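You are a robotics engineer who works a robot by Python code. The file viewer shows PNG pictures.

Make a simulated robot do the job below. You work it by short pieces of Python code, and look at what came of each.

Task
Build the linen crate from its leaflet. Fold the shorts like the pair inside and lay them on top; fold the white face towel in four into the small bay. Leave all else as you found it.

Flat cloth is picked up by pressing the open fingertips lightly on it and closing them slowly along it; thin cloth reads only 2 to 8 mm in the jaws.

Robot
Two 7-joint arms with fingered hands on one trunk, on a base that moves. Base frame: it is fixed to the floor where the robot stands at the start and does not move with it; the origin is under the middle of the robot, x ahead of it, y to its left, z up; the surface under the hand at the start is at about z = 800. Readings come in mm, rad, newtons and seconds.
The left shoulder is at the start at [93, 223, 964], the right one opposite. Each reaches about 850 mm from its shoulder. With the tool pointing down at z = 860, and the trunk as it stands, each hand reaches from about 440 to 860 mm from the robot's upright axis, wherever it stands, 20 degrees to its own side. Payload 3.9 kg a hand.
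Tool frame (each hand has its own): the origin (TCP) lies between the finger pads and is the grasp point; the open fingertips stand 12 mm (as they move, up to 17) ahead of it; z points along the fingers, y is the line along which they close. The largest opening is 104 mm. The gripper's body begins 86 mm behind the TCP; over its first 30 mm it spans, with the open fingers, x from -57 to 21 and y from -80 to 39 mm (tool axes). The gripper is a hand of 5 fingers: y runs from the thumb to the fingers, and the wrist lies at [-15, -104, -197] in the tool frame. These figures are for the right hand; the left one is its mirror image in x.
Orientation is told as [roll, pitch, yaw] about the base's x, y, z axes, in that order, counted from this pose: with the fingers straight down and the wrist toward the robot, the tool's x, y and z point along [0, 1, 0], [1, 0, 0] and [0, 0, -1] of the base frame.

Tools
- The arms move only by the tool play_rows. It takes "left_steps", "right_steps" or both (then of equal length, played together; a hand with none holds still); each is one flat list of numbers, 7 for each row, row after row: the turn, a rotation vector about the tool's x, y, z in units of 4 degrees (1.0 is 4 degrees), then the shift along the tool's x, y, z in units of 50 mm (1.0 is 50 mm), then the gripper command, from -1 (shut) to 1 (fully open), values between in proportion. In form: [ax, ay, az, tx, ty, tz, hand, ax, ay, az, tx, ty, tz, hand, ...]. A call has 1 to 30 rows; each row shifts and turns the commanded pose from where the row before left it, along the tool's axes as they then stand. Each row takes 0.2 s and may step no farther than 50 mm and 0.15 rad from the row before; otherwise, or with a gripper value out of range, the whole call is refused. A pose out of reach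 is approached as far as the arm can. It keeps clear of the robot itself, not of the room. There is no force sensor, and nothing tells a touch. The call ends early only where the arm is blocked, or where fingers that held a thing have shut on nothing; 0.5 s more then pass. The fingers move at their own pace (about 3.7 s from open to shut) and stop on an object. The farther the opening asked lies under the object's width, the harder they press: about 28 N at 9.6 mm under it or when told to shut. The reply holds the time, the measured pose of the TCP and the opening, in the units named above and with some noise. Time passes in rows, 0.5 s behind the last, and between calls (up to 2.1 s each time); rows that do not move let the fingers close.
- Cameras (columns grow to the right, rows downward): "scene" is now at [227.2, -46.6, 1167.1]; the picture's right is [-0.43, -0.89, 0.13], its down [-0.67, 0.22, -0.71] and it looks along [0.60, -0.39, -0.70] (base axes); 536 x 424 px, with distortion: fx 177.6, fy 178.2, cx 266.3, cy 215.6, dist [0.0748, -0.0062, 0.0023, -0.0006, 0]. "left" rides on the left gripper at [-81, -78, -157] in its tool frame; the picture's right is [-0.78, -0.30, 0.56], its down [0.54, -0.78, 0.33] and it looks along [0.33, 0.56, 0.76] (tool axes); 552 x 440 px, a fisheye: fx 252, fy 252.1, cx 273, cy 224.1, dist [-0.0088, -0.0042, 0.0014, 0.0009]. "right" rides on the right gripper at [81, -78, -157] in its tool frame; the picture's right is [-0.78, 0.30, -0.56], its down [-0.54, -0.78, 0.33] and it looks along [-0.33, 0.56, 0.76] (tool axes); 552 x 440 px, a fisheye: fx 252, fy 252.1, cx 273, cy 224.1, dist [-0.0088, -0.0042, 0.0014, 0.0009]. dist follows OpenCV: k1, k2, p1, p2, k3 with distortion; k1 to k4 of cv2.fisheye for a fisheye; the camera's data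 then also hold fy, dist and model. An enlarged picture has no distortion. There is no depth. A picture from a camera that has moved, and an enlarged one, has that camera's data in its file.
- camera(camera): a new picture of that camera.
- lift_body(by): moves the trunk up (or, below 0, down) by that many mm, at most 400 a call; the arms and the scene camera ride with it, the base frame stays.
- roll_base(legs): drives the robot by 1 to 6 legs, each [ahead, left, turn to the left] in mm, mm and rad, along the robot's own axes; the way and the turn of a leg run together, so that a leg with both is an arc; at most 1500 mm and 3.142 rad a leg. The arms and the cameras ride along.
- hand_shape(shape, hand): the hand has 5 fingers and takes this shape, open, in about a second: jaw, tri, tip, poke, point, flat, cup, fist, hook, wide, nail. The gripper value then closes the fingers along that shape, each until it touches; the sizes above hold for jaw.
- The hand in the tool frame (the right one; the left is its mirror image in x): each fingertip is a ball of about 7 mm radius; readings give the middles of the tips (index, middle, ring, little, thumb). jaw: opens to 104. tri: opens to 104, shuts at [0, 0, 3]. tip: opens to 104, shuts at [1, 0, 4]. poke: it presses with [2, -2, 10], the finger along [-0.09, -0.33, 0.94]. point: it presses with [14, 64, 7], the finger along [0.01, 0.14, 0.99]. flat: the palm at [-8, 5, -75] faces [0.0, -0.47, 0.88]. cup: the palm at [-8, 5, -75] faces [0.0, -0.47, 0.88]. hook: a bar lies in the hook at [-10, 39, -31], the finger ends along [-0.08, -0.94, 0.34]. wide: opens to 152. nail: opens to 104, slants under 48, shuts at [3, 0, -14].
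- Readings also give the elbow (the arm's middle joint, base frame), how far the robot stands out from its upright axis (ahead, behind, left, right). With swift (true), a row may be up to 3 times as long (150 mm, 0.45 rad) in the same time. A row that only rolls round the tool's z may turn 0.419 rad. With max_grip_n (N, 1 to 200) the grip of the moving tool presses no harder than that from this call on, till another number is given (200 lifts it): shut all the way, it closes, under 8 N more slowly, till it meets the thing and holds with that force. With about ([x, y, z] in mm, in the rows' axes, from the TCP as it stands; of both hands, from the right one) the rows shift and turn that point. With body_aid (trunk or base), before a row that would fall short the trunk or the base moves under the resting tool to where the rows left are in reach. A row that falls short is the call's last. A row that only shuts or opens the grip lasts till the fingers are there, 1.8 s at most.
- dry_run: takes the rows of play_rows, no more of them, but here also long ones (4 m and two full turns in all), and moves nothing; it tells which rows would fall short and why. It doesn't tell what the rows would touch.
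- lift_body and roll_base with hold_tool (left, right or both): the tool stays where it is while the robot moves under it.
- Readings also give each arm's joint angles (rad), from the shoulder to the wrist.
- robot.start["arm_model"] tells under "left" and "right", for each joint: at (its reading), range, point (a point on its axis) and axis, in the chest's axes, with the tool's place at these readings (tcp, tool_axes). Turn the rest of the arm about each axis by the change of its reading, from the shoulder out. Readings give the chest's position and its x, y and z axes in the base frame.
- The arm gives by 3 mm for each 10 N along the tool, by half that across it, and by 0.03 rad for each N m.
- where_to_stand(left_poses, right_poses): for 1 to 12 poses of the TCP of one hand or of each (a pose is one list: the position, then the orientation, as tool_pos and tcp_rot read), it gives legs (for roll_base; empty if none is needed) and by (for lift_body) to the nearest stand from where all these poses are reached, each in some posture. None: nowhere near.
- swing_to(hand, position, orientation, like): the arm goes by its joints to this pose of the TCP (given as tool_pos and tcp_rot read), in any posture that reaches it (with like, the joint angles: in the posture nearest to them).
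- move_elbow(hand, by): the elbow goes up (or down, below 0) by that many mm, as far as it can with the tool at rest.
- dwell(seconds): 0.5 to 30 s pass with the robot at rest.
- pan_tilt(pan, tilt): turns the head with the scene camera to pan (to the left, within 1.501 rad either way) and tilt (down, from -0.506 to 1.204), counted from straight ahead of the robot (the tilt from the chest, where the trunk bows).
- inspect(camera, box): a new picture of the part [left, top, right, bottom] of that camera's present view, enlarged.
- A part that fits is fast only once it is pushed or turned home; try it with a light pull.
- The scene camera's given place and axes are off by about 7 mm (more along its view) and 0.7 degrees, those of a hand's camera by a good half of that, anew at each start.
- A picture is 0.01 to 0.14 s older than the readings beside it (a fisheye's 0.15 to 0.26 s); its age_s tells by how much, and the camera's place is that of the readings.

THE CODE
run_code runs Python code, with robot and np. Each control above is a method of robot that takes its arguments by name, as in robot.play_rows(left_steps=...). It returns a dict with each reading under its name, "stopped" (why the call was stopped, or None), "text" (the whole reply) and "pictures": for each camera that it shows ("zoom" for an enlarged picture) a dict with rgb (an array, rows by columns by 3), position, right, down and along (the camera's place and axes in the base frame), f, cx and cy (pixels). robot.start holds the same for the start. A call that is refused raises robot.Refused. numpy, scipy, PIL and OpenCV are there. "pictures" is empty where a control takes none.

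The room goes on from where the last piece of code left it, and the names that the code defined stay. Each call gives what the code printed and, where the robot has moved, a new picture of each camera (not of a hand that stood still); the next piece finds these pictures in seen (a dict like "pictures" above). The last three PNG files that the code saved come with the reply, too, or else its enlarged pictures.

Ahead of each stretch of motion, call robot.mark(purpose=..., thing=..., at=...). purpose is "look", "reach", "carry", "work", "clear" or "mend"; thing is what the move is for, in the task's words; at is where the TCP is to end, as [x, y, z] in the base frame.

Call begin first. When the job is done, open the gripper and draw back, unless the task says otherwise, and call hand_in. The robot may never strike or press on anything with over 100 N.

Request:
begin()

```text
The code runs in /workdir/runs/start0.
time: 0.0
left_tool_pos: [503.5, -23.4, 1057.5]
left_tcp_rot: [0.002, 0.002, 0.002]
left_width: 103.7
left_shape: jaw
left_fingertips: [[-6.3, 57.6, 3.3], [11.3, 59.5, 3.5], [28.0, 60.0, 0.1], [42.9, 57.1, -19.4], [0.1, -58.5, 2.0]]
left_joint angles: [2.525, 0.23, -1.433, 1.541, 1.58, -1.712, 1.314]
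left_elbow: [347.0, 278.0, 1164.0]
right_tool_pos: [337.2, -502.0, 1009.7]
right_tcp_rot: [0.002, 0.0, 0.0]
right_width: 103.7
right_shape: jaw
right_fingertips: [[5.8, 58.1, 3.2], [-10.9, 59.0, 4.4], [-28.4, 59.3, -0.2], [-43.0, 57.2, -19.6], [-0.5, -59.5, 1.9]]
right_joint angles: [-0.873, 1.422, 2.147, 1.876, 1.71, -1.878, 0.188]
right_elbow: [59.0, -550.0, 962.0]
trunk travel left (down, up): [-102.0, 289.0]
robot x, y, heading: [3.5, 3.1, -0.0]
stands out: [580.0, 450.0, 340.0, 610.0]
chest position: [56.0, -2.2, 975.2]
chest axes: [[0.9562, 0.0007, -0.2928], [0.0, 1.0, 0.0022], [0.2928, -0.0021, 0.9562]]
head pan, tilt: [-0.466, 0.511]
at 0 s; pictures: scene, right, left
```

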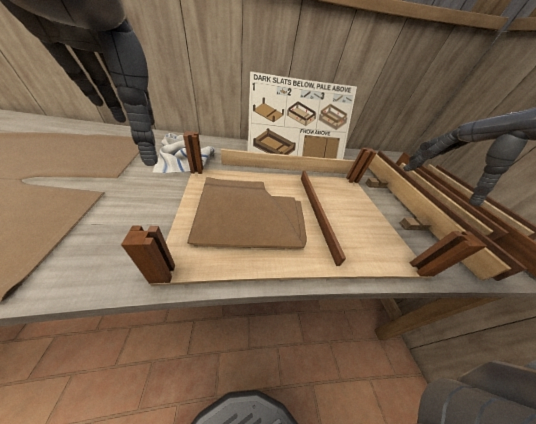

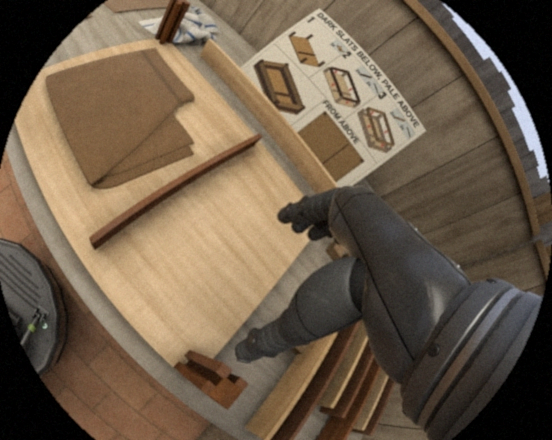

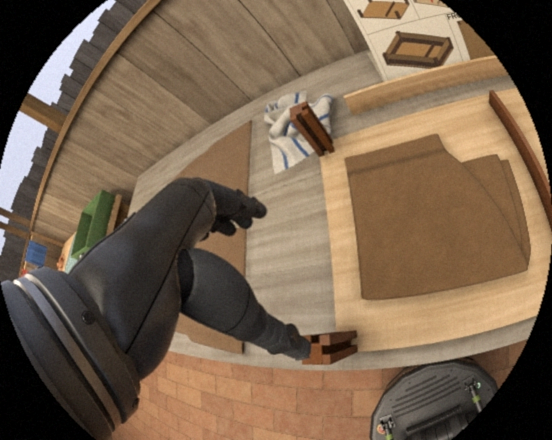

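```python
import os
print(os.getcwd())
print(robot.start.keys())
print(robot.start['pictures']['scene'].keys())
r=robot.inspect(camera='scene', box=[240,60,370,170])
print(r['text'])
r=robot.inspect(camera='right', box=[230,0,440,200])
r=robot.inspect(camera='scene', box=[356,130,536,300])
```

```text
/workdir/runs/start0
dict_keys(['stopped', 'text', 'time', 'left_tool_pos', 'left_tcp_rot', 'left_width', 'left_shape', 'left_fingertips', 'left_joint angles', 'left_elbow', 'right_tool_pos', 'right_tcp_rot', 'right_width', 'right_shape', 'right_fingertips', 'right_joint angles', 'right_elbow', 'trunk travel left (down, up)', 'robot x, y, heading', 'stands out', 'chest position', 'chest axes', 'head pan, tilt', 'pictures', 'arm_model'])
dict_keys(['position', 'right', 'down', 'along', 'f', 'cx', 'cy', 'fy', 'dist', 'model', 'age_s', 'rgb'])
4.05 times; it has an f, cx and cy of its own
at 0 s; pictures: 002_zoom.png, 003_zoom.png, 004_zoom.png
```

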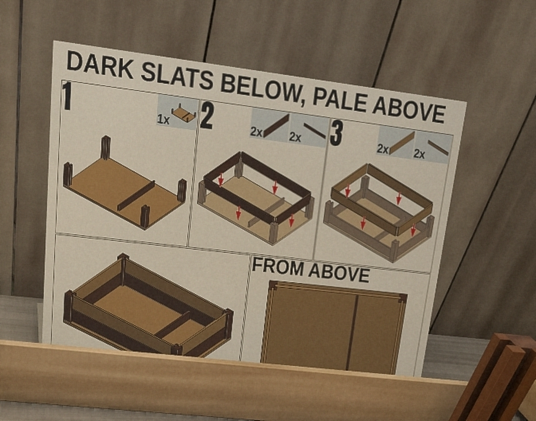

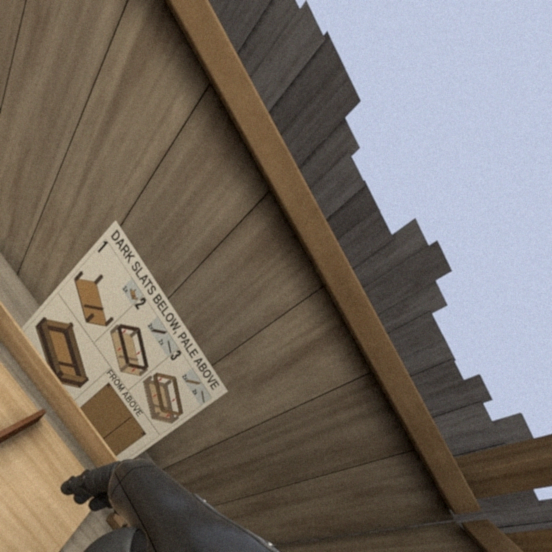

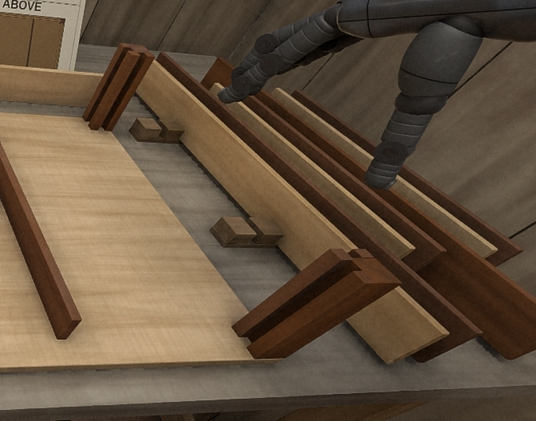

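```python
import numpy as np, cv2
from PIL import Image
np.set_printoptions(precision=2, suppress=True, linewidth=150)
print(robot.start['arm_model'])
print({k:v for k,v in robot.start['pictures']['scene'].items() if k!='rgb'})
print({k:v for k,v in robot.start['pictures']['left'].items() if k!='rgb'})
r=robot.inspect(camera='scene', box=[250,70,310,120])
print({k:v for k,v in r['pictures']['zoom'].items() if k!='rgb'})
r=robot.inspect(camera='scene', box=[290,80,360,135])
r=robot.inspect(camera='scene', box=[245,115,350,170])
```

```text
{'left': {'at': [2.52549, 0.22969, -1.43274, 1.54113, 1.58022, -1.71234, 1.31406], 'range': [[-1.15192, 2.96706], [-0.40143, 2.56563], [-2.56563, 2.56563], [0.03491, 2.51327], [-2.86234, 2.86234], [-2.00713, 2.00713], [-3.00197, 3.00197]], 'point': [[38.4, 155.7, 0.0], [38.5, 225.2, -0.2], [93.7, 247.7, 78.0], [222.8, 280.9, 265.6], [237.3, 193.5, 309.3], [244.2, -3.2, 368.8], [288.7, -3.3, 336.4]], 'axis': [[-0.0007, -1.0, 0.0021], [-0.817, 0.0018, 0.5766], [-0.5616, -0.229, -0.7951], [0.8272, -0.1356, -0.5452], [-0.0337, 0.9567, -0.2891], [-0.5686, -0.2562, -0.7817], [-0.809, 0.0017, 0.5878]], 'slides': [False, False, False, False, False, False, False], 'tcp': [401.7, -18.7, 210.7], 'tool_axes': [[-0.0001, 1.0, -0.003], [0.9563, 0.0009, 0.2923], [0.2923, -0.0028, -0.9563]]}, 'right': {'at': [-0.87249, 1.42314, 2.14658, 1.87693, 1.7099, -1.8778, 0.18902], 'range': [[-1.15192, 2.96706], [-0.40143, 2.56563], [-2.56563, 2.56563], [0.03491, 2.51327], [-2.86234, 2.86234], [-2.00713, 2.00713], [-3.00197, 3.00197]], 'point': [[38.2, -151.4, 0.6], [38.2, -220.9, 0.8], [27.1, -318.1, -8.3], [6.8, -547.4, -10.6], [35.8, -549.4, 83.9], [98.5, -511.9, 276.1], [143.0, -512.0, 243.8]], 'axis': [[-0.0007, -1.0, 0.0021], [-0.6442, 0.002, 0.7649], [-0.1131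, -0.9892, -0.0926], [-0.9522, 0.0813, 0.2945], [0.3047, 0.1822, 0.9349], [0.11, -0.9817, 0.1555], [0.8098, -0.0022, -0.5867]], 'slides': [False, False, False, False, False, False, False], 'tcp': [256.3, -497.5, 118.2], 'tool_axes': [[0.0003, 1.0, -0.0033], [0.9559, 0.0007, 0.2936], [0.2936, -0.0033, -0.9559]]}}
{'position': array([ 227.2,  -46.6, 1167.1]), 'right': array([-0.43, -0.89,  0.13]), 'down': array([-0.67,  0.22, -0.71]), 'along': array([ 0.6 , -0.39, -0.7 ]), 'f': 177.6, 'cx': 266.3, 'cy': 215.6, 'fy': 178.2, 'dist': array([ 0.07, -0.01,  0.  , -0.  ,  0.  ]), 'model': 'radial', 'age_s': 0.109}
{'position': array([ 426.7, -104.5, 1214.2]), 'right': array([-0.3 , -0.77, -0.56]), 'down': array([-0.78,  0.54, -0.33]), 'along': array([ 0.55,  0.34, -0.76]), 'f': 252.0, 'cx': 273.0, 'cy': 224.1, 'fy': 252.1, 'dist': array([-0.01, -0.  ,  0.  ,  0.  ]), 'model': 'fisheye', 'age_s': 0.2}
{'position': array([ 227.2,  -46.6, 1167.1]), 'right': array([-0.43, -0.89,  0.13]), 'down': array([-0.67,  0.22, -0.71]), 'along': array([ 0.6 , -0.39, -0.7 ]), 'f': 1616.3, 'cx': 145.9, 'cy': 1270.9, 'age_s': 0.109}
at 0 s; pictures: 005_zoom.png, 006_zoom.png, 007_zoom.png
```

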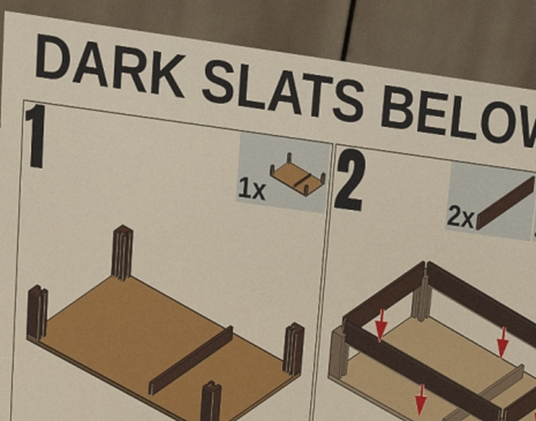

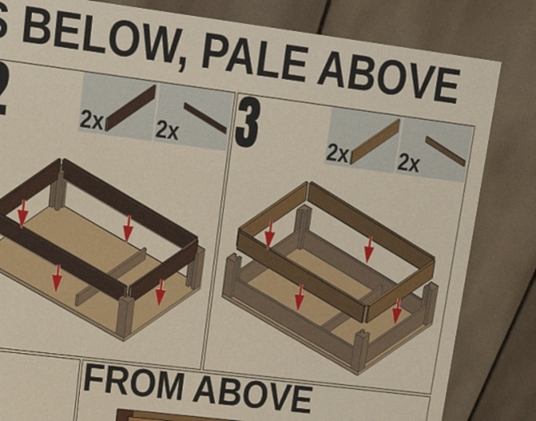

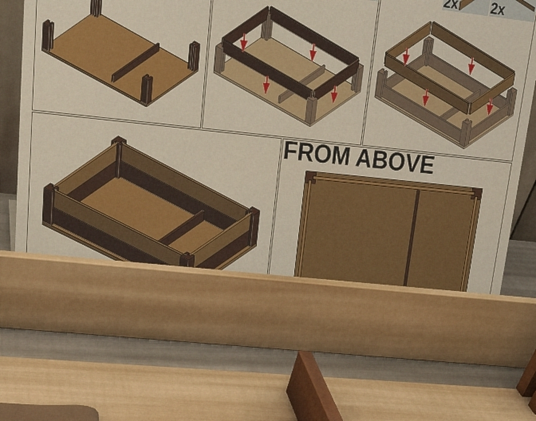

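```python
import numpy as np, cv2, pickle
from PIL import Image, ImageDraw
from scipy.spatial.transform import Rotation as Rot
def camR(p): return np.stack([p['right'],p['down'],p['along']],1)
def K(p): return np.array([[p['f'],0,p['cx']],[0,p.get('fy',p['f']),p['cy']],[0,0,1.]])
def proj(p,P):
    P=np.asarray(P,float); sh=P.shape[:-1]
    Q=(P.reshape(-1,3)-p['position'])@camR(p)
    m=p.get('model')
    f=p['f'];fy=p.get('fy',f)
    z=np.maximum(Q[:,2],1e-6)
    if m=='fisheye':
        r=np.hypot(Q[:,0],Q[:,1])+1e-12; th=np.arctan2(r,Q[:,2]); d=p['dist']
        td=th*(1+d[0]*th**2+d[1]*th**4+d[2]*th**6+d[3]*th**8)
        x=Q[:,0]/r*td;y=Q[:,1]/r*td
    else:
        x=Q[:,0]/z;y=Q[:,1]/z
        if m=='radial':
            k1,k2,p1,p2,k3=p['dist']; r2=x*x+y*y
            bad=r2>5
            s=1+k1*r2+k2*r2**2+k3*r2**3
            x,y=x*s+2*p1*x*y+p2*(r2+2*x*x), y*s+p1*(r2+2*y*y)+2*p2*x*y
            x[bad]=1e3
        x[Q[:,2]<=0]=1e3
    return np.stack([f*x+p['cx'],fy*y+p['cy']],-1).reshape(*sh,2)
def ray(p,uv):
    uv=np.asarray(uv,float).reshape(-1,2)
    m=p.get('model');f=p['f'];fy=p.get('fy',f)
    x=(uv[:,0]-p['cx'])/f;y=(uv[:,1]-p['cy'])/fy
    if m=='fisheye':
        td=np.hypot(x,y)+1e-12;th=td.copy();d=p['dist']
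        for _ in range(20): th=td/(1+d[0]*th**2+d[1]*th**4+d[2]*th**6+d[3]*th**8)
        Q=np.stack([x/td*np.sin(th),y/td*np.sin(th),np.cos(th)],1)
    else:
        if m=='radial':
            k1,k2,p1,p2,k3=p['dist'];x0,y0=x.copy(),y.copy()
            for _ in range(40):
                r2=x*x+y*y;s=1+k1*r2+k2*r2**2+k3*r2**3
                x,y=(x0-2*p1*x*y-p2*(r2+2*x*x))/s,(y0-p1*(r2+2*y*y)-2*p2*x*y)/s
        Q=np.stack([x,y,np.ones_like(x)],1)
    D=Q@camR(p).T
    return D/np.linalg.norm(D,axis=1,keepdims=True)
def onz(p,uv,z):
    D=ray(p,uv);t=(z-p['position'][2])/D[:,2]
    R=p['position']+D*t[:,None]
    return R[0] if len(R)==1 else R
def tri(obs):
    A=np.zeros((3,3));b=np.zeros(3)
    for p,uv in obs:
        d=ray(p,uv)[0];M=np.eye(3)-np.outer(d,d);A+=M;b+=M@p['position']
    X=np.linalg.solve(A,b)
    return X,[float(np.linalg.norm(np.cross(X-p['position'],ray(p,uv)[0]))) for p,uv in obs]
def topview(p,z,xr,yr,s=1.0,grid=100,name=None,interp=cv2.INTER_CUBIC):
    xs=np.arange(xr[1],xr[0],-1/s);ys=np.arange(yr[1],yr[0],-1/s)
    X,Y=np.meshgrid(xs,ys,indexing='ij')
    uv=proj(p,np.stack([X,Y,np.full_like(X,z)],-1)).astype(np.float32)
    im=cv2.remap(np.ascontiguousarray(p['rgb']),uv[...,0],uv[...,1],interp)
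    if grid:
        for x in range(int(np.ceil(xr[0]/grid))*grid,int(xr[1]),grid):
            r=int((xr[1]-x)*s);im[r:r+1,::4]=(0,255,255);cv2.putText(im,str(x),(2,r-2),0,0.4,(255,255,0),1)
        for y in range(int(np.ceil(yr[0]/grid))*grid,int(yr[1]),grid):
            c=int((yr[1]-y)*s);im[::4,c:c+1]=(0,255,255);cv2.putText(im,str(y),(c+2,12),0,0.4,(255,255,0),1)
    if name: Image.fromarray(im).save(name)
    return im
P0=robot.start['pictures']
topview(P0['scene'],800,(100,900),(-900,500),0.8,name='t1.png');
topview(P0['left'],800,(100,1000),(-600,900),0.8,name='t2.png');
topview(P0['right'],800,(0,900),(-1000,300),0.8,name='t3.png');
```

```text
code3:57: RuntimeWarning: overflow encountered in cast
  uv=proj(p,np.stack([X,Y,np.full_like(X,z)],-1)).astype(np.float32)
at 0 s; pictures: t1.png, t2.png, t3.png
```

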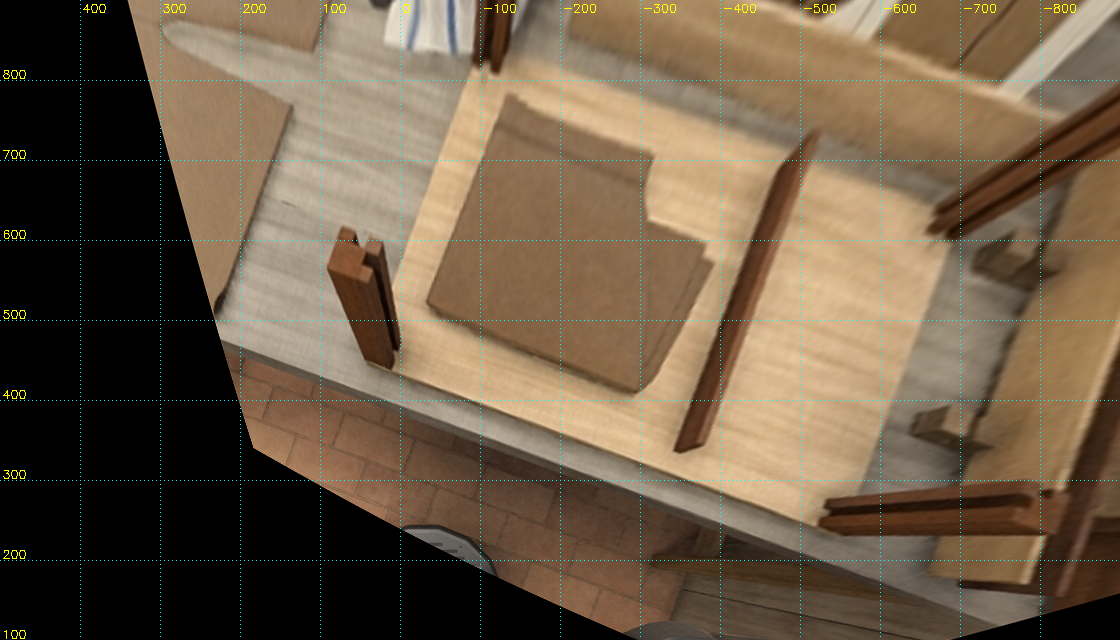

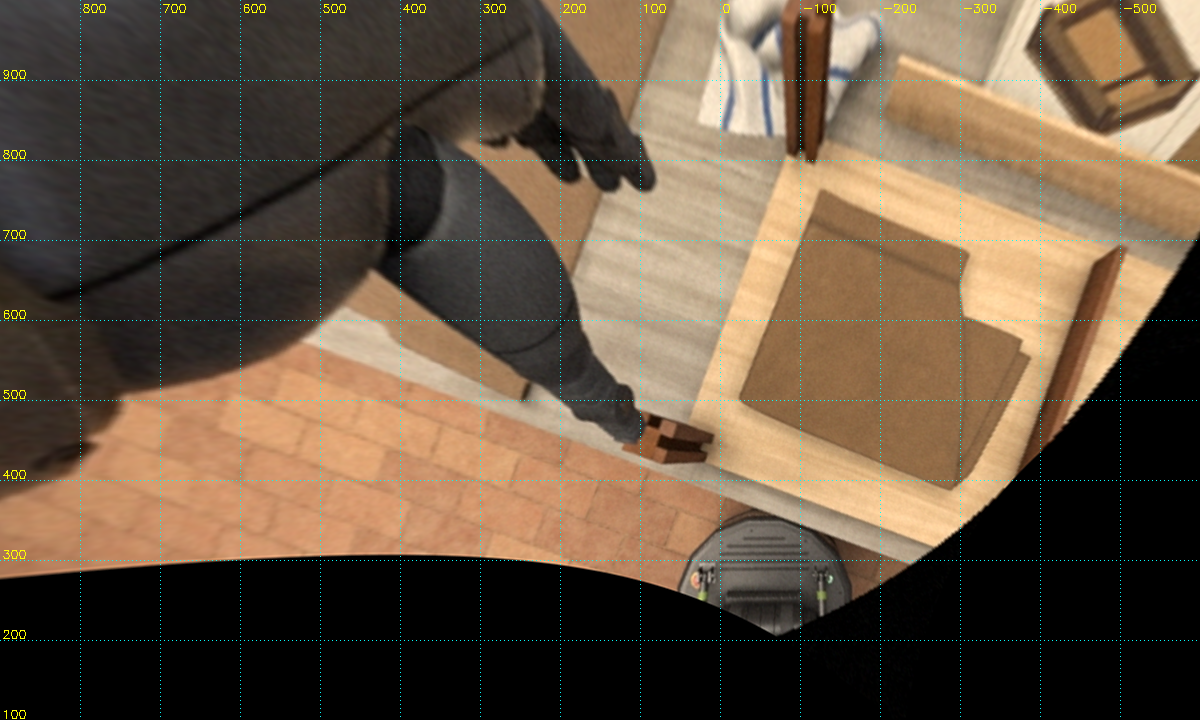

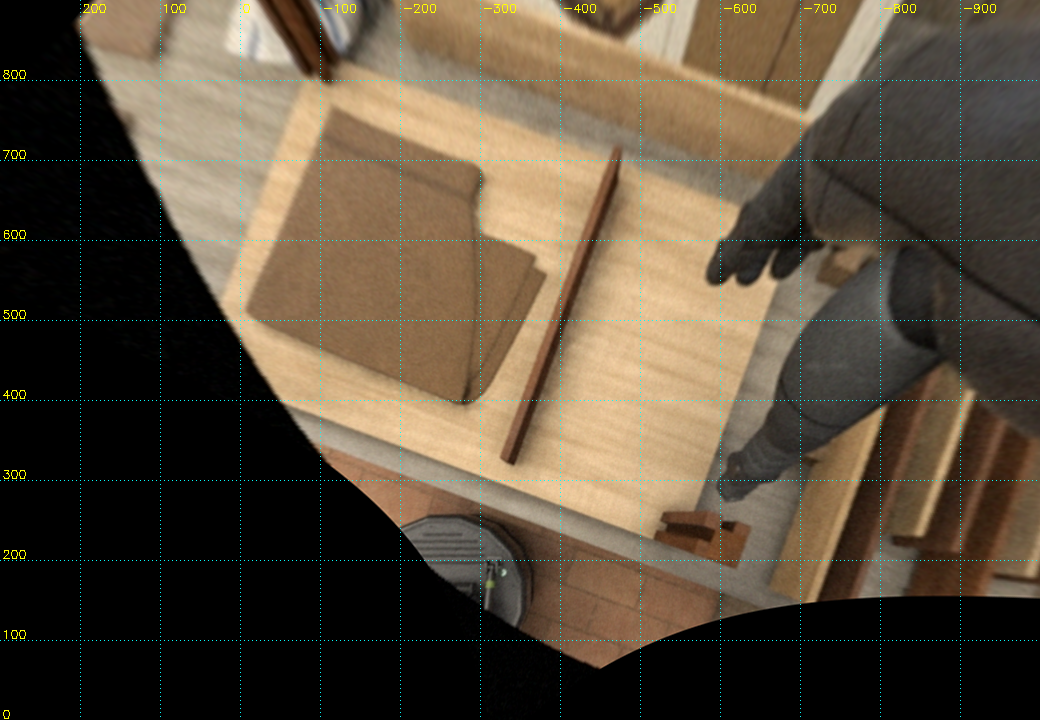

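```python
robot.mark(purpose='look',thing='slats of the linen crate',at=[337,-502,1010])
r=robot.pan_tilt(pan=-1.05,tilt=0.35)
print(r['text'])
S_right=r['pictures']['scene']
Z1=robot.inspect(camera='scene', box=[150,130,400,330])['pictures']['zoom']
robot.mark(purpose='look',thing='shorts and face towel',at=[503,-23,1057])
r=robot.pan_tilt(pan=0.45,tilt=0.35)
S_left=r['pictures']['scene']
Image.fromarray(S_right['rgb']).resize((1072,848),Image.LANCZOS).save('a.png')
Image.fromarray(S_left['rgb']).resize((1072,848),Image.LANCZOS).save('b.png')
Image.fromarray(Z1['rgb']).save('c.png')
```

```text
time: 1.4
left_tool_pos: [503.6, -23.5, 1057.3]
left_tcp_rot: [0.003, 0.004, 0.002]
left_width: 103.7
left_shape: jaw
left_fingertips: [[-6.3, 57.6, 3.3], [11.3, 59.5, 3.5], [28.0, 60.0, 0.1], [42.9, 57.1, -19.4], [0.1, -58.5, 2.0]]
left_joint angles: [2.525, 0.229, -1.433, 1.539, 1.58, -1.714, 1.312]
left_elbow: [347.0, 278.0, 1164.0]
right_tool_pos: [336.9, -502.0, 1009.8]
right_tcp_rot: [0.002, 0.002, 0.0]
right_width: 103.7
right_shape: jaw
right_fingertips: [[5.8, 58.1, 3.2], [-10.9, 59.0, 4.4], [-28.4, 59.3, -0.2], [-43.0, 57.2, -19.6], [-0.5, -59.5, 1.9]]
right_joint angles: [-0.871, 1.424, 2.147, 1.876, 1.71, -1.88, 0.19]
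right_elbow: [60.0, -550.0, 962.0]
trunk travel left (down, up): [-102.0, 289.0]
robot x, y, heading: [3.5, 3.1, -0.0]
stands out: [580.0, 450.0, 340.0, 610.0]
chest position: [56.0, -2.2, 975.2]
chest axes: [[0.9562, 0.0007, -0.2928], [0.0, 1.0, 0.0023], [0.2928, -0.0021, 0.9562]]
head pan, tilt: [-1.049, 0.349]
Traceback (most recent call last):
  File "code4", line 5, in <module>
    S_right=r['pictures']['scene']
            ~~~~~~~~~~~~~^^^^^^^^^
KeyError: 'scene'
at 1 s; pictures: scene
```

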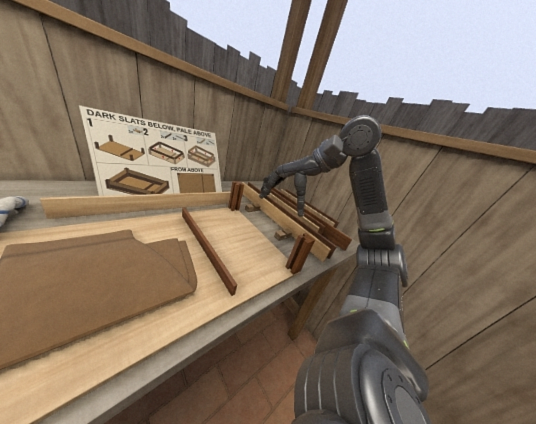

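```python
def cam(c='scene'):
    return robot.camera(camera=c)['pictures'][c]
def zoom(c,box,name=None):
    z=robot.inspect(camera=c,box=[int(b) for b in box])['pictures']['zoom']
    if name: Image.fromarray(z['rgb']).save(name)
    return z
def show(p,name,s=2):
    im=Image.fromarray(p['rgb']); im.resize((int(im.width*s),int(im.height*s)),Image.LANCZOS).save(name)
S_right=cam()
Z1=zoom('scene',[225,165,365,280],'c.png')
Z1b=zoom('scene',[30,170,130,250])
Z1c=zoom('scene',[220,170,300,235])
Z1d=zoom('scene',[275,205,360,280])
robot.mark(purpose='look',thing='shorts and face towel',at=[503,-23,1057])
r=robot.pan_tilt(pan=0.3,tilt=0.4)
S_left=cam()
show(S_left,'b.png'); show(Z1,'c.png',2); show(Z1d,'d.png',2)
```

```text
at 3 s; pictures: scene, b.png, c.png, d.png
```

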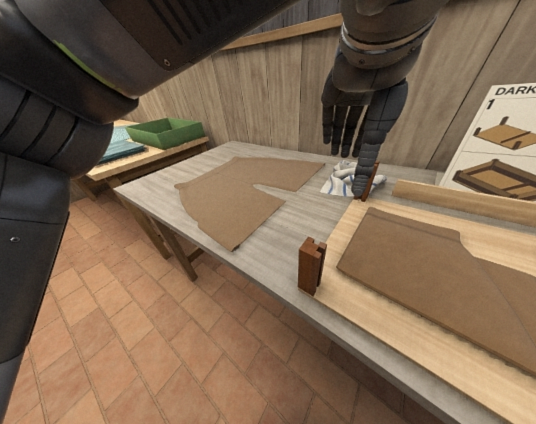

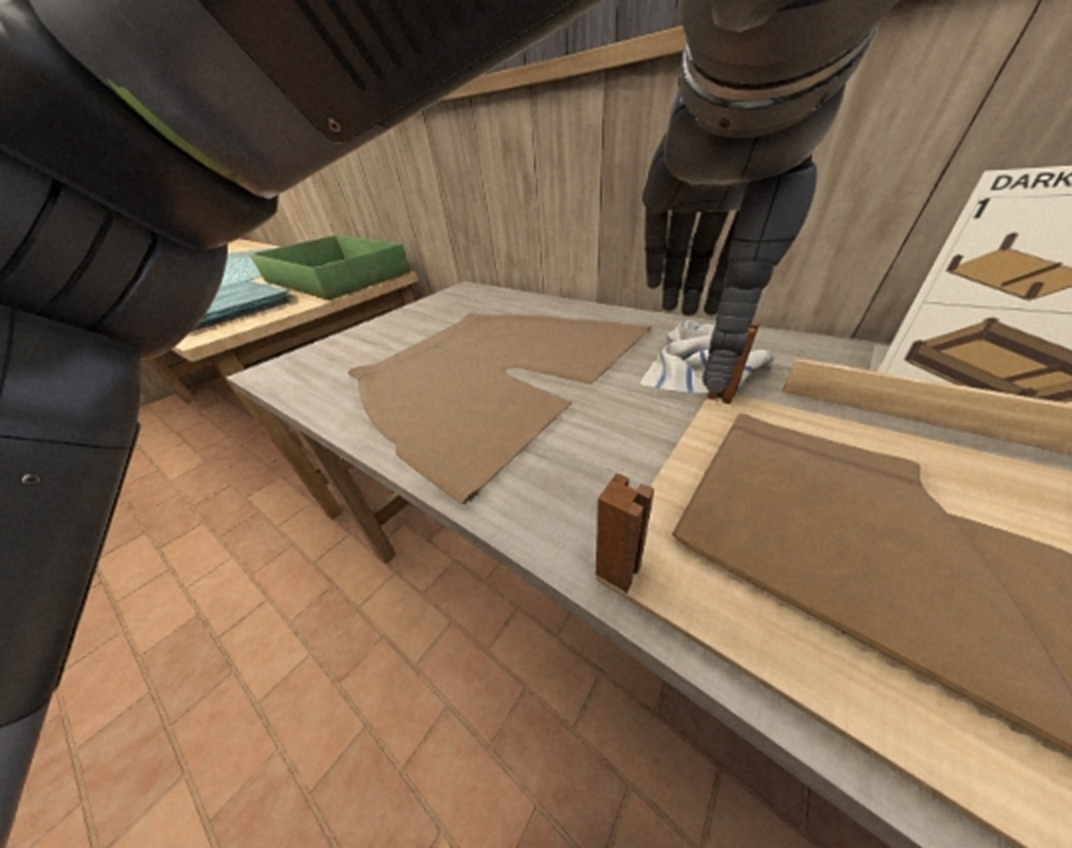

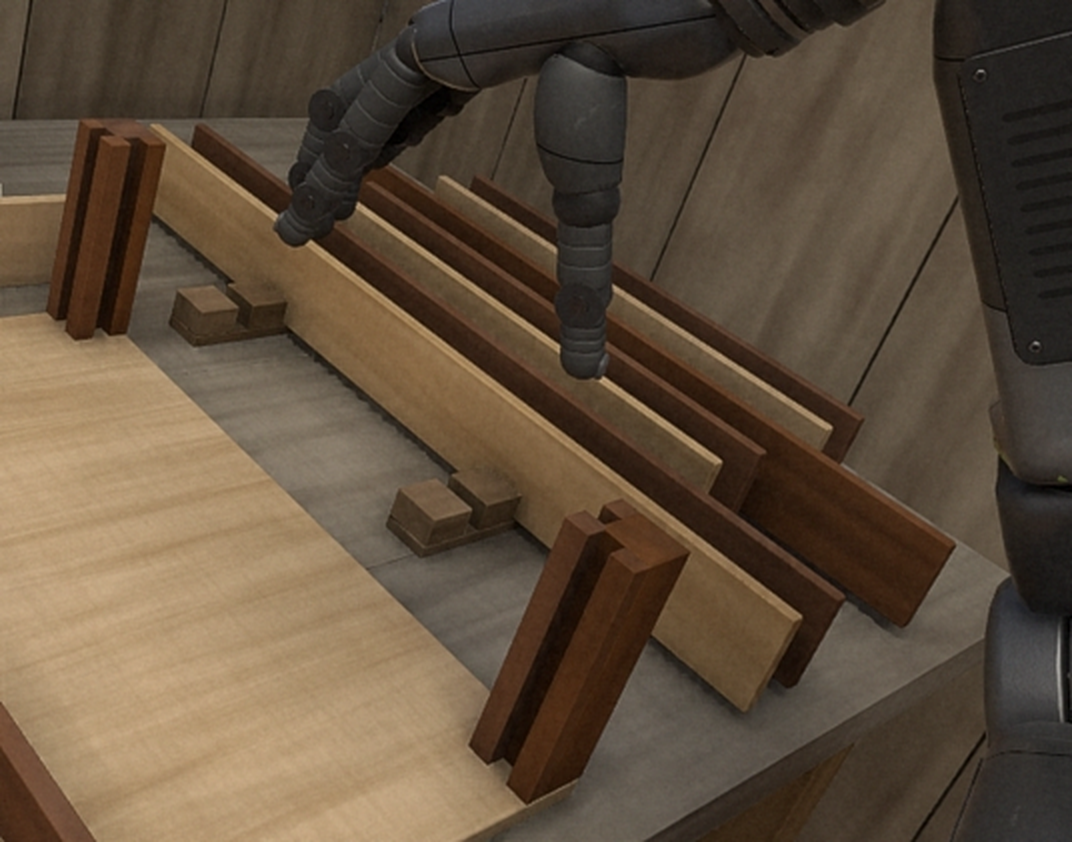

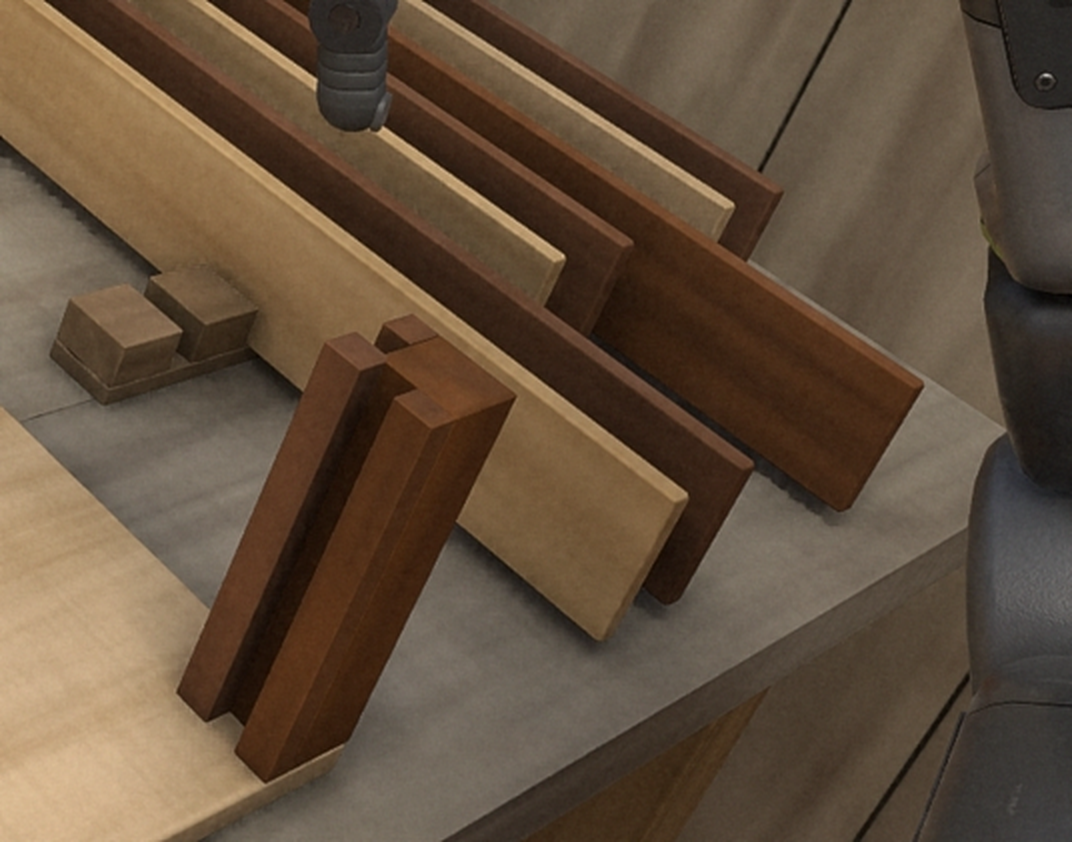

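```python
Z2=zoom('scene',[305,145,405,215])
Z3=zoom('scene',[160,140,340,265])
Z4=zoom('scene',[85,105,225,190])
show(Z2,'a.png',2);show(Z3,'b.png',2);show(Z4,'c.png',2)
```

```text
at 3 s; pictures: a.png, b.png, c.png
```

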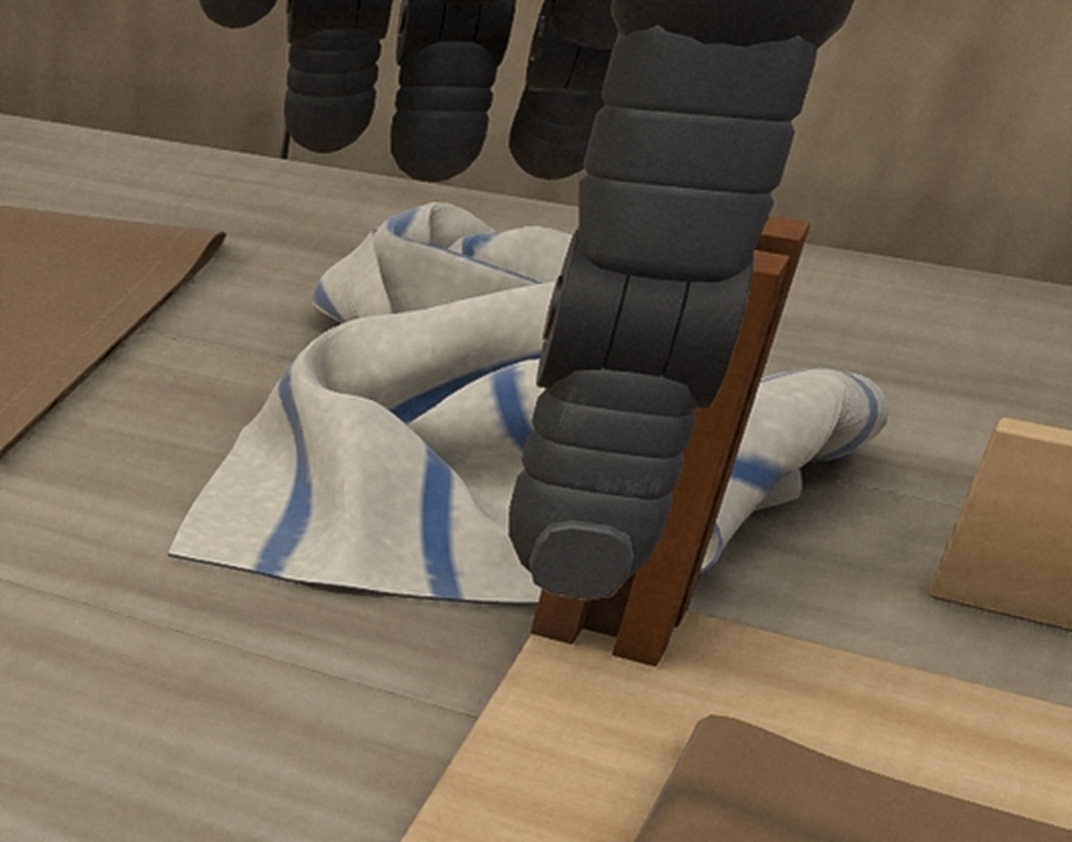

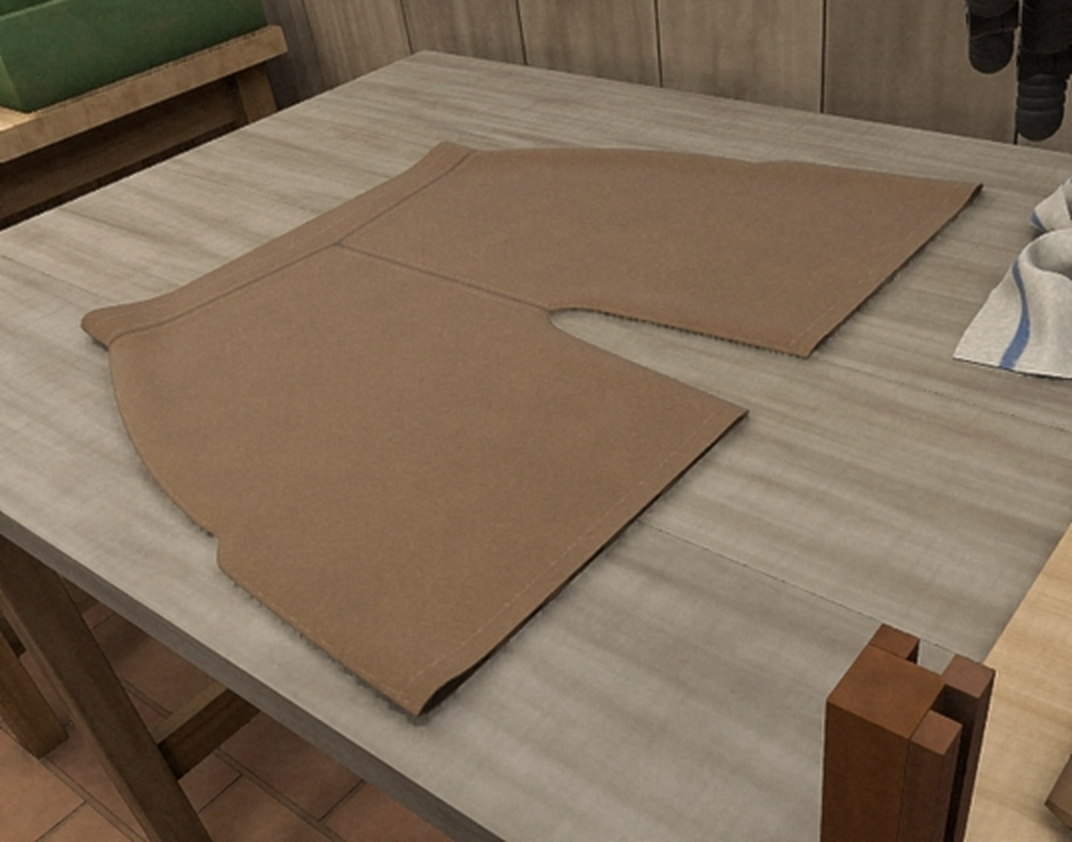

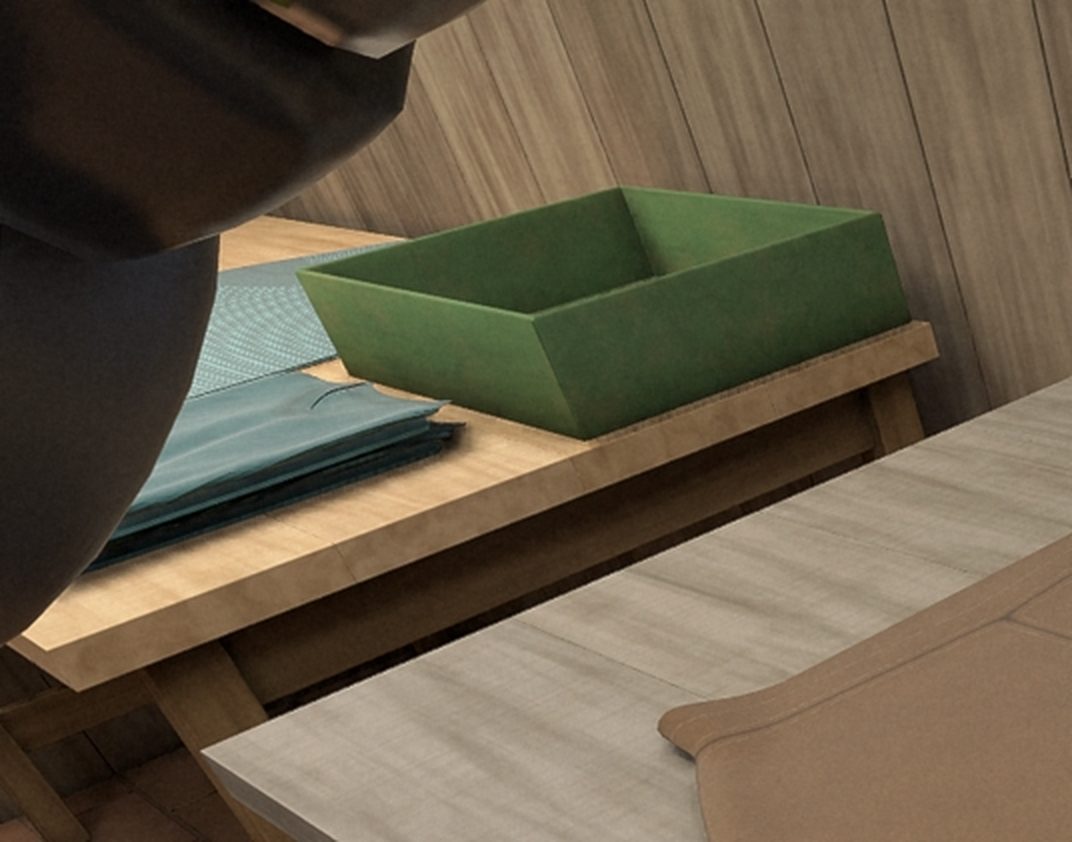

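```python
Z5=zoom('left',[250,80,350,180])
Z6=zoom('left',[330,110,550,320])
Z7=zoom('right',[30,30,230,210])
show(Z5,'a.png',1.7);show(Z6,'b.png',1.7);show(Z7,'c.png',1.7)
```

```text
at 3 s; pictures: a.png, b.png, c.png
```

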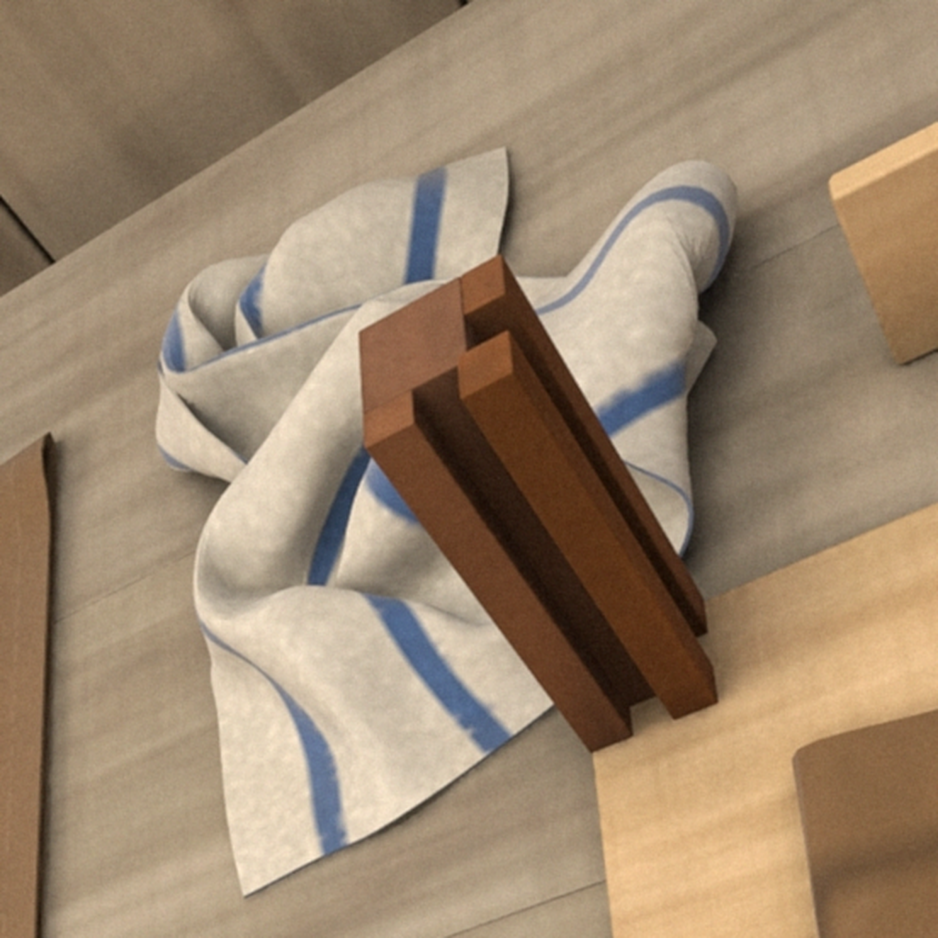

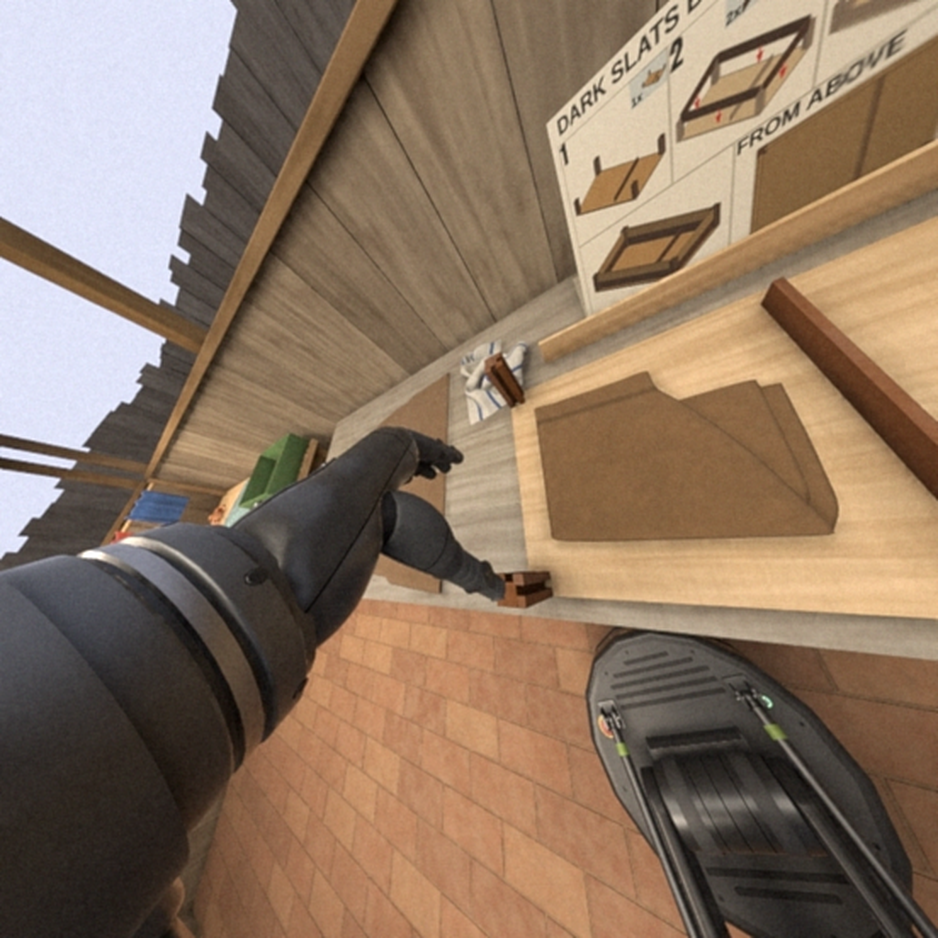

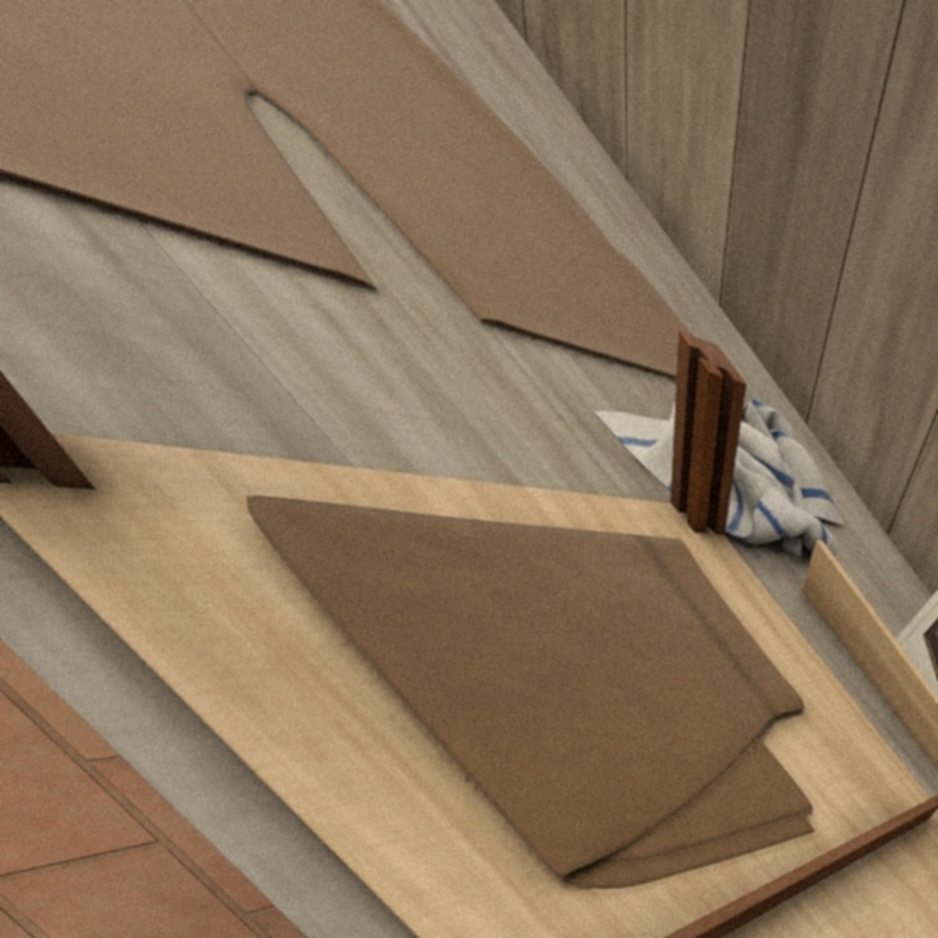

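```python
def zoomat(c,P,half=30,p=None):
    p=p or cam(c)
    u,v=proj(p,np.array(P,float))
    H,W=p['rgb'].shape[:2]
    l,t=int(round(u-half)),int(round(v-half*(H/W if c=='scene' else 1)))
    r_,b=int(round(u+half)),int(round(v+half*(H/W if c=='scene' else 1)))
    l,t,r_,b=max(l,0),max(t,0),min(r_,W),min(b,H)
    return zoom(c,[l,t,r_,b])
def mont(ims,name,cols=2,s=1.0,grid=0):
    ims=[i['rgb'] if isinstance(i,dict) else i for i in ims]
    ims=[cv2.resize(i,None,fx=s,fy=s,interpolation=cv2.INTER_CUBIC) if s!=1 else i.copy() for i in ims]
    if grid:
        for i in ims:
            for x in range(0,int(i.shape[1]/s),grid):
                i[::6,int(x*s)]=(0,255,255);cv2.putText(i,str(x),(int(x*s)+2,10),0,0.35,(255,255,0),1)
            for y in range(0,int(i.shape[0]/s),grid):
                i[int(y*s),::6]=(0,255,255);cv2.putText(i,str(y),(2,int(y*s)-2),0,0.35,(255,255,0),1)
    h=max(i.shape[0] for i in ims);w=max(i.shape[1] for i in ims)
    rows=(len(ims)+cols-1)//cols
    M=np.zeros((rows*h,cols*w,3),np.uint8)
    for k,i in enumerate(ims): M[k//cols*h:k//cols*h+i.shape[0],k%cols*w:k%cols*w+i.shape[1]]=i
    Image.fromarray(M).save(name)
A={}
A['sFL']=zoomat('scene',[440,25,860],48)
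A['lFL']=zoomat('left',[440,25,860],40)
A['lBL']=zoomat('left',[810,-100,860],40)
A['rBL']=zoomat('right',[810,-100,860],35)
A['rFR']=zoomat('right',[240,-545,860],48)
A['sBL']=zoomat('scene',[810,-100,860],40)
mont([A['sFL'],A['lFL']],'a.png',s=1.4);mont([A['lBL'],A['rBL']],'b.png',s=1.4);mont([A['rFR'],A['sBL']],'c.png',s=1.4)
for k in A: print(k,A[k]['rgb'].shape,A[k]['f'])
```

```text
sFL (421, 536, 3) 1011.9
lFL (552, 552, 3) 1155.2
lBL (552, 552, 3) 1415.9
rBL (552, 552, 3) 785.5
rFR (552, 552, 3) 796.8
sBL (421, 536, 3) 1206.2
at 3 s; pictures: a.png, b.png, c.png
```

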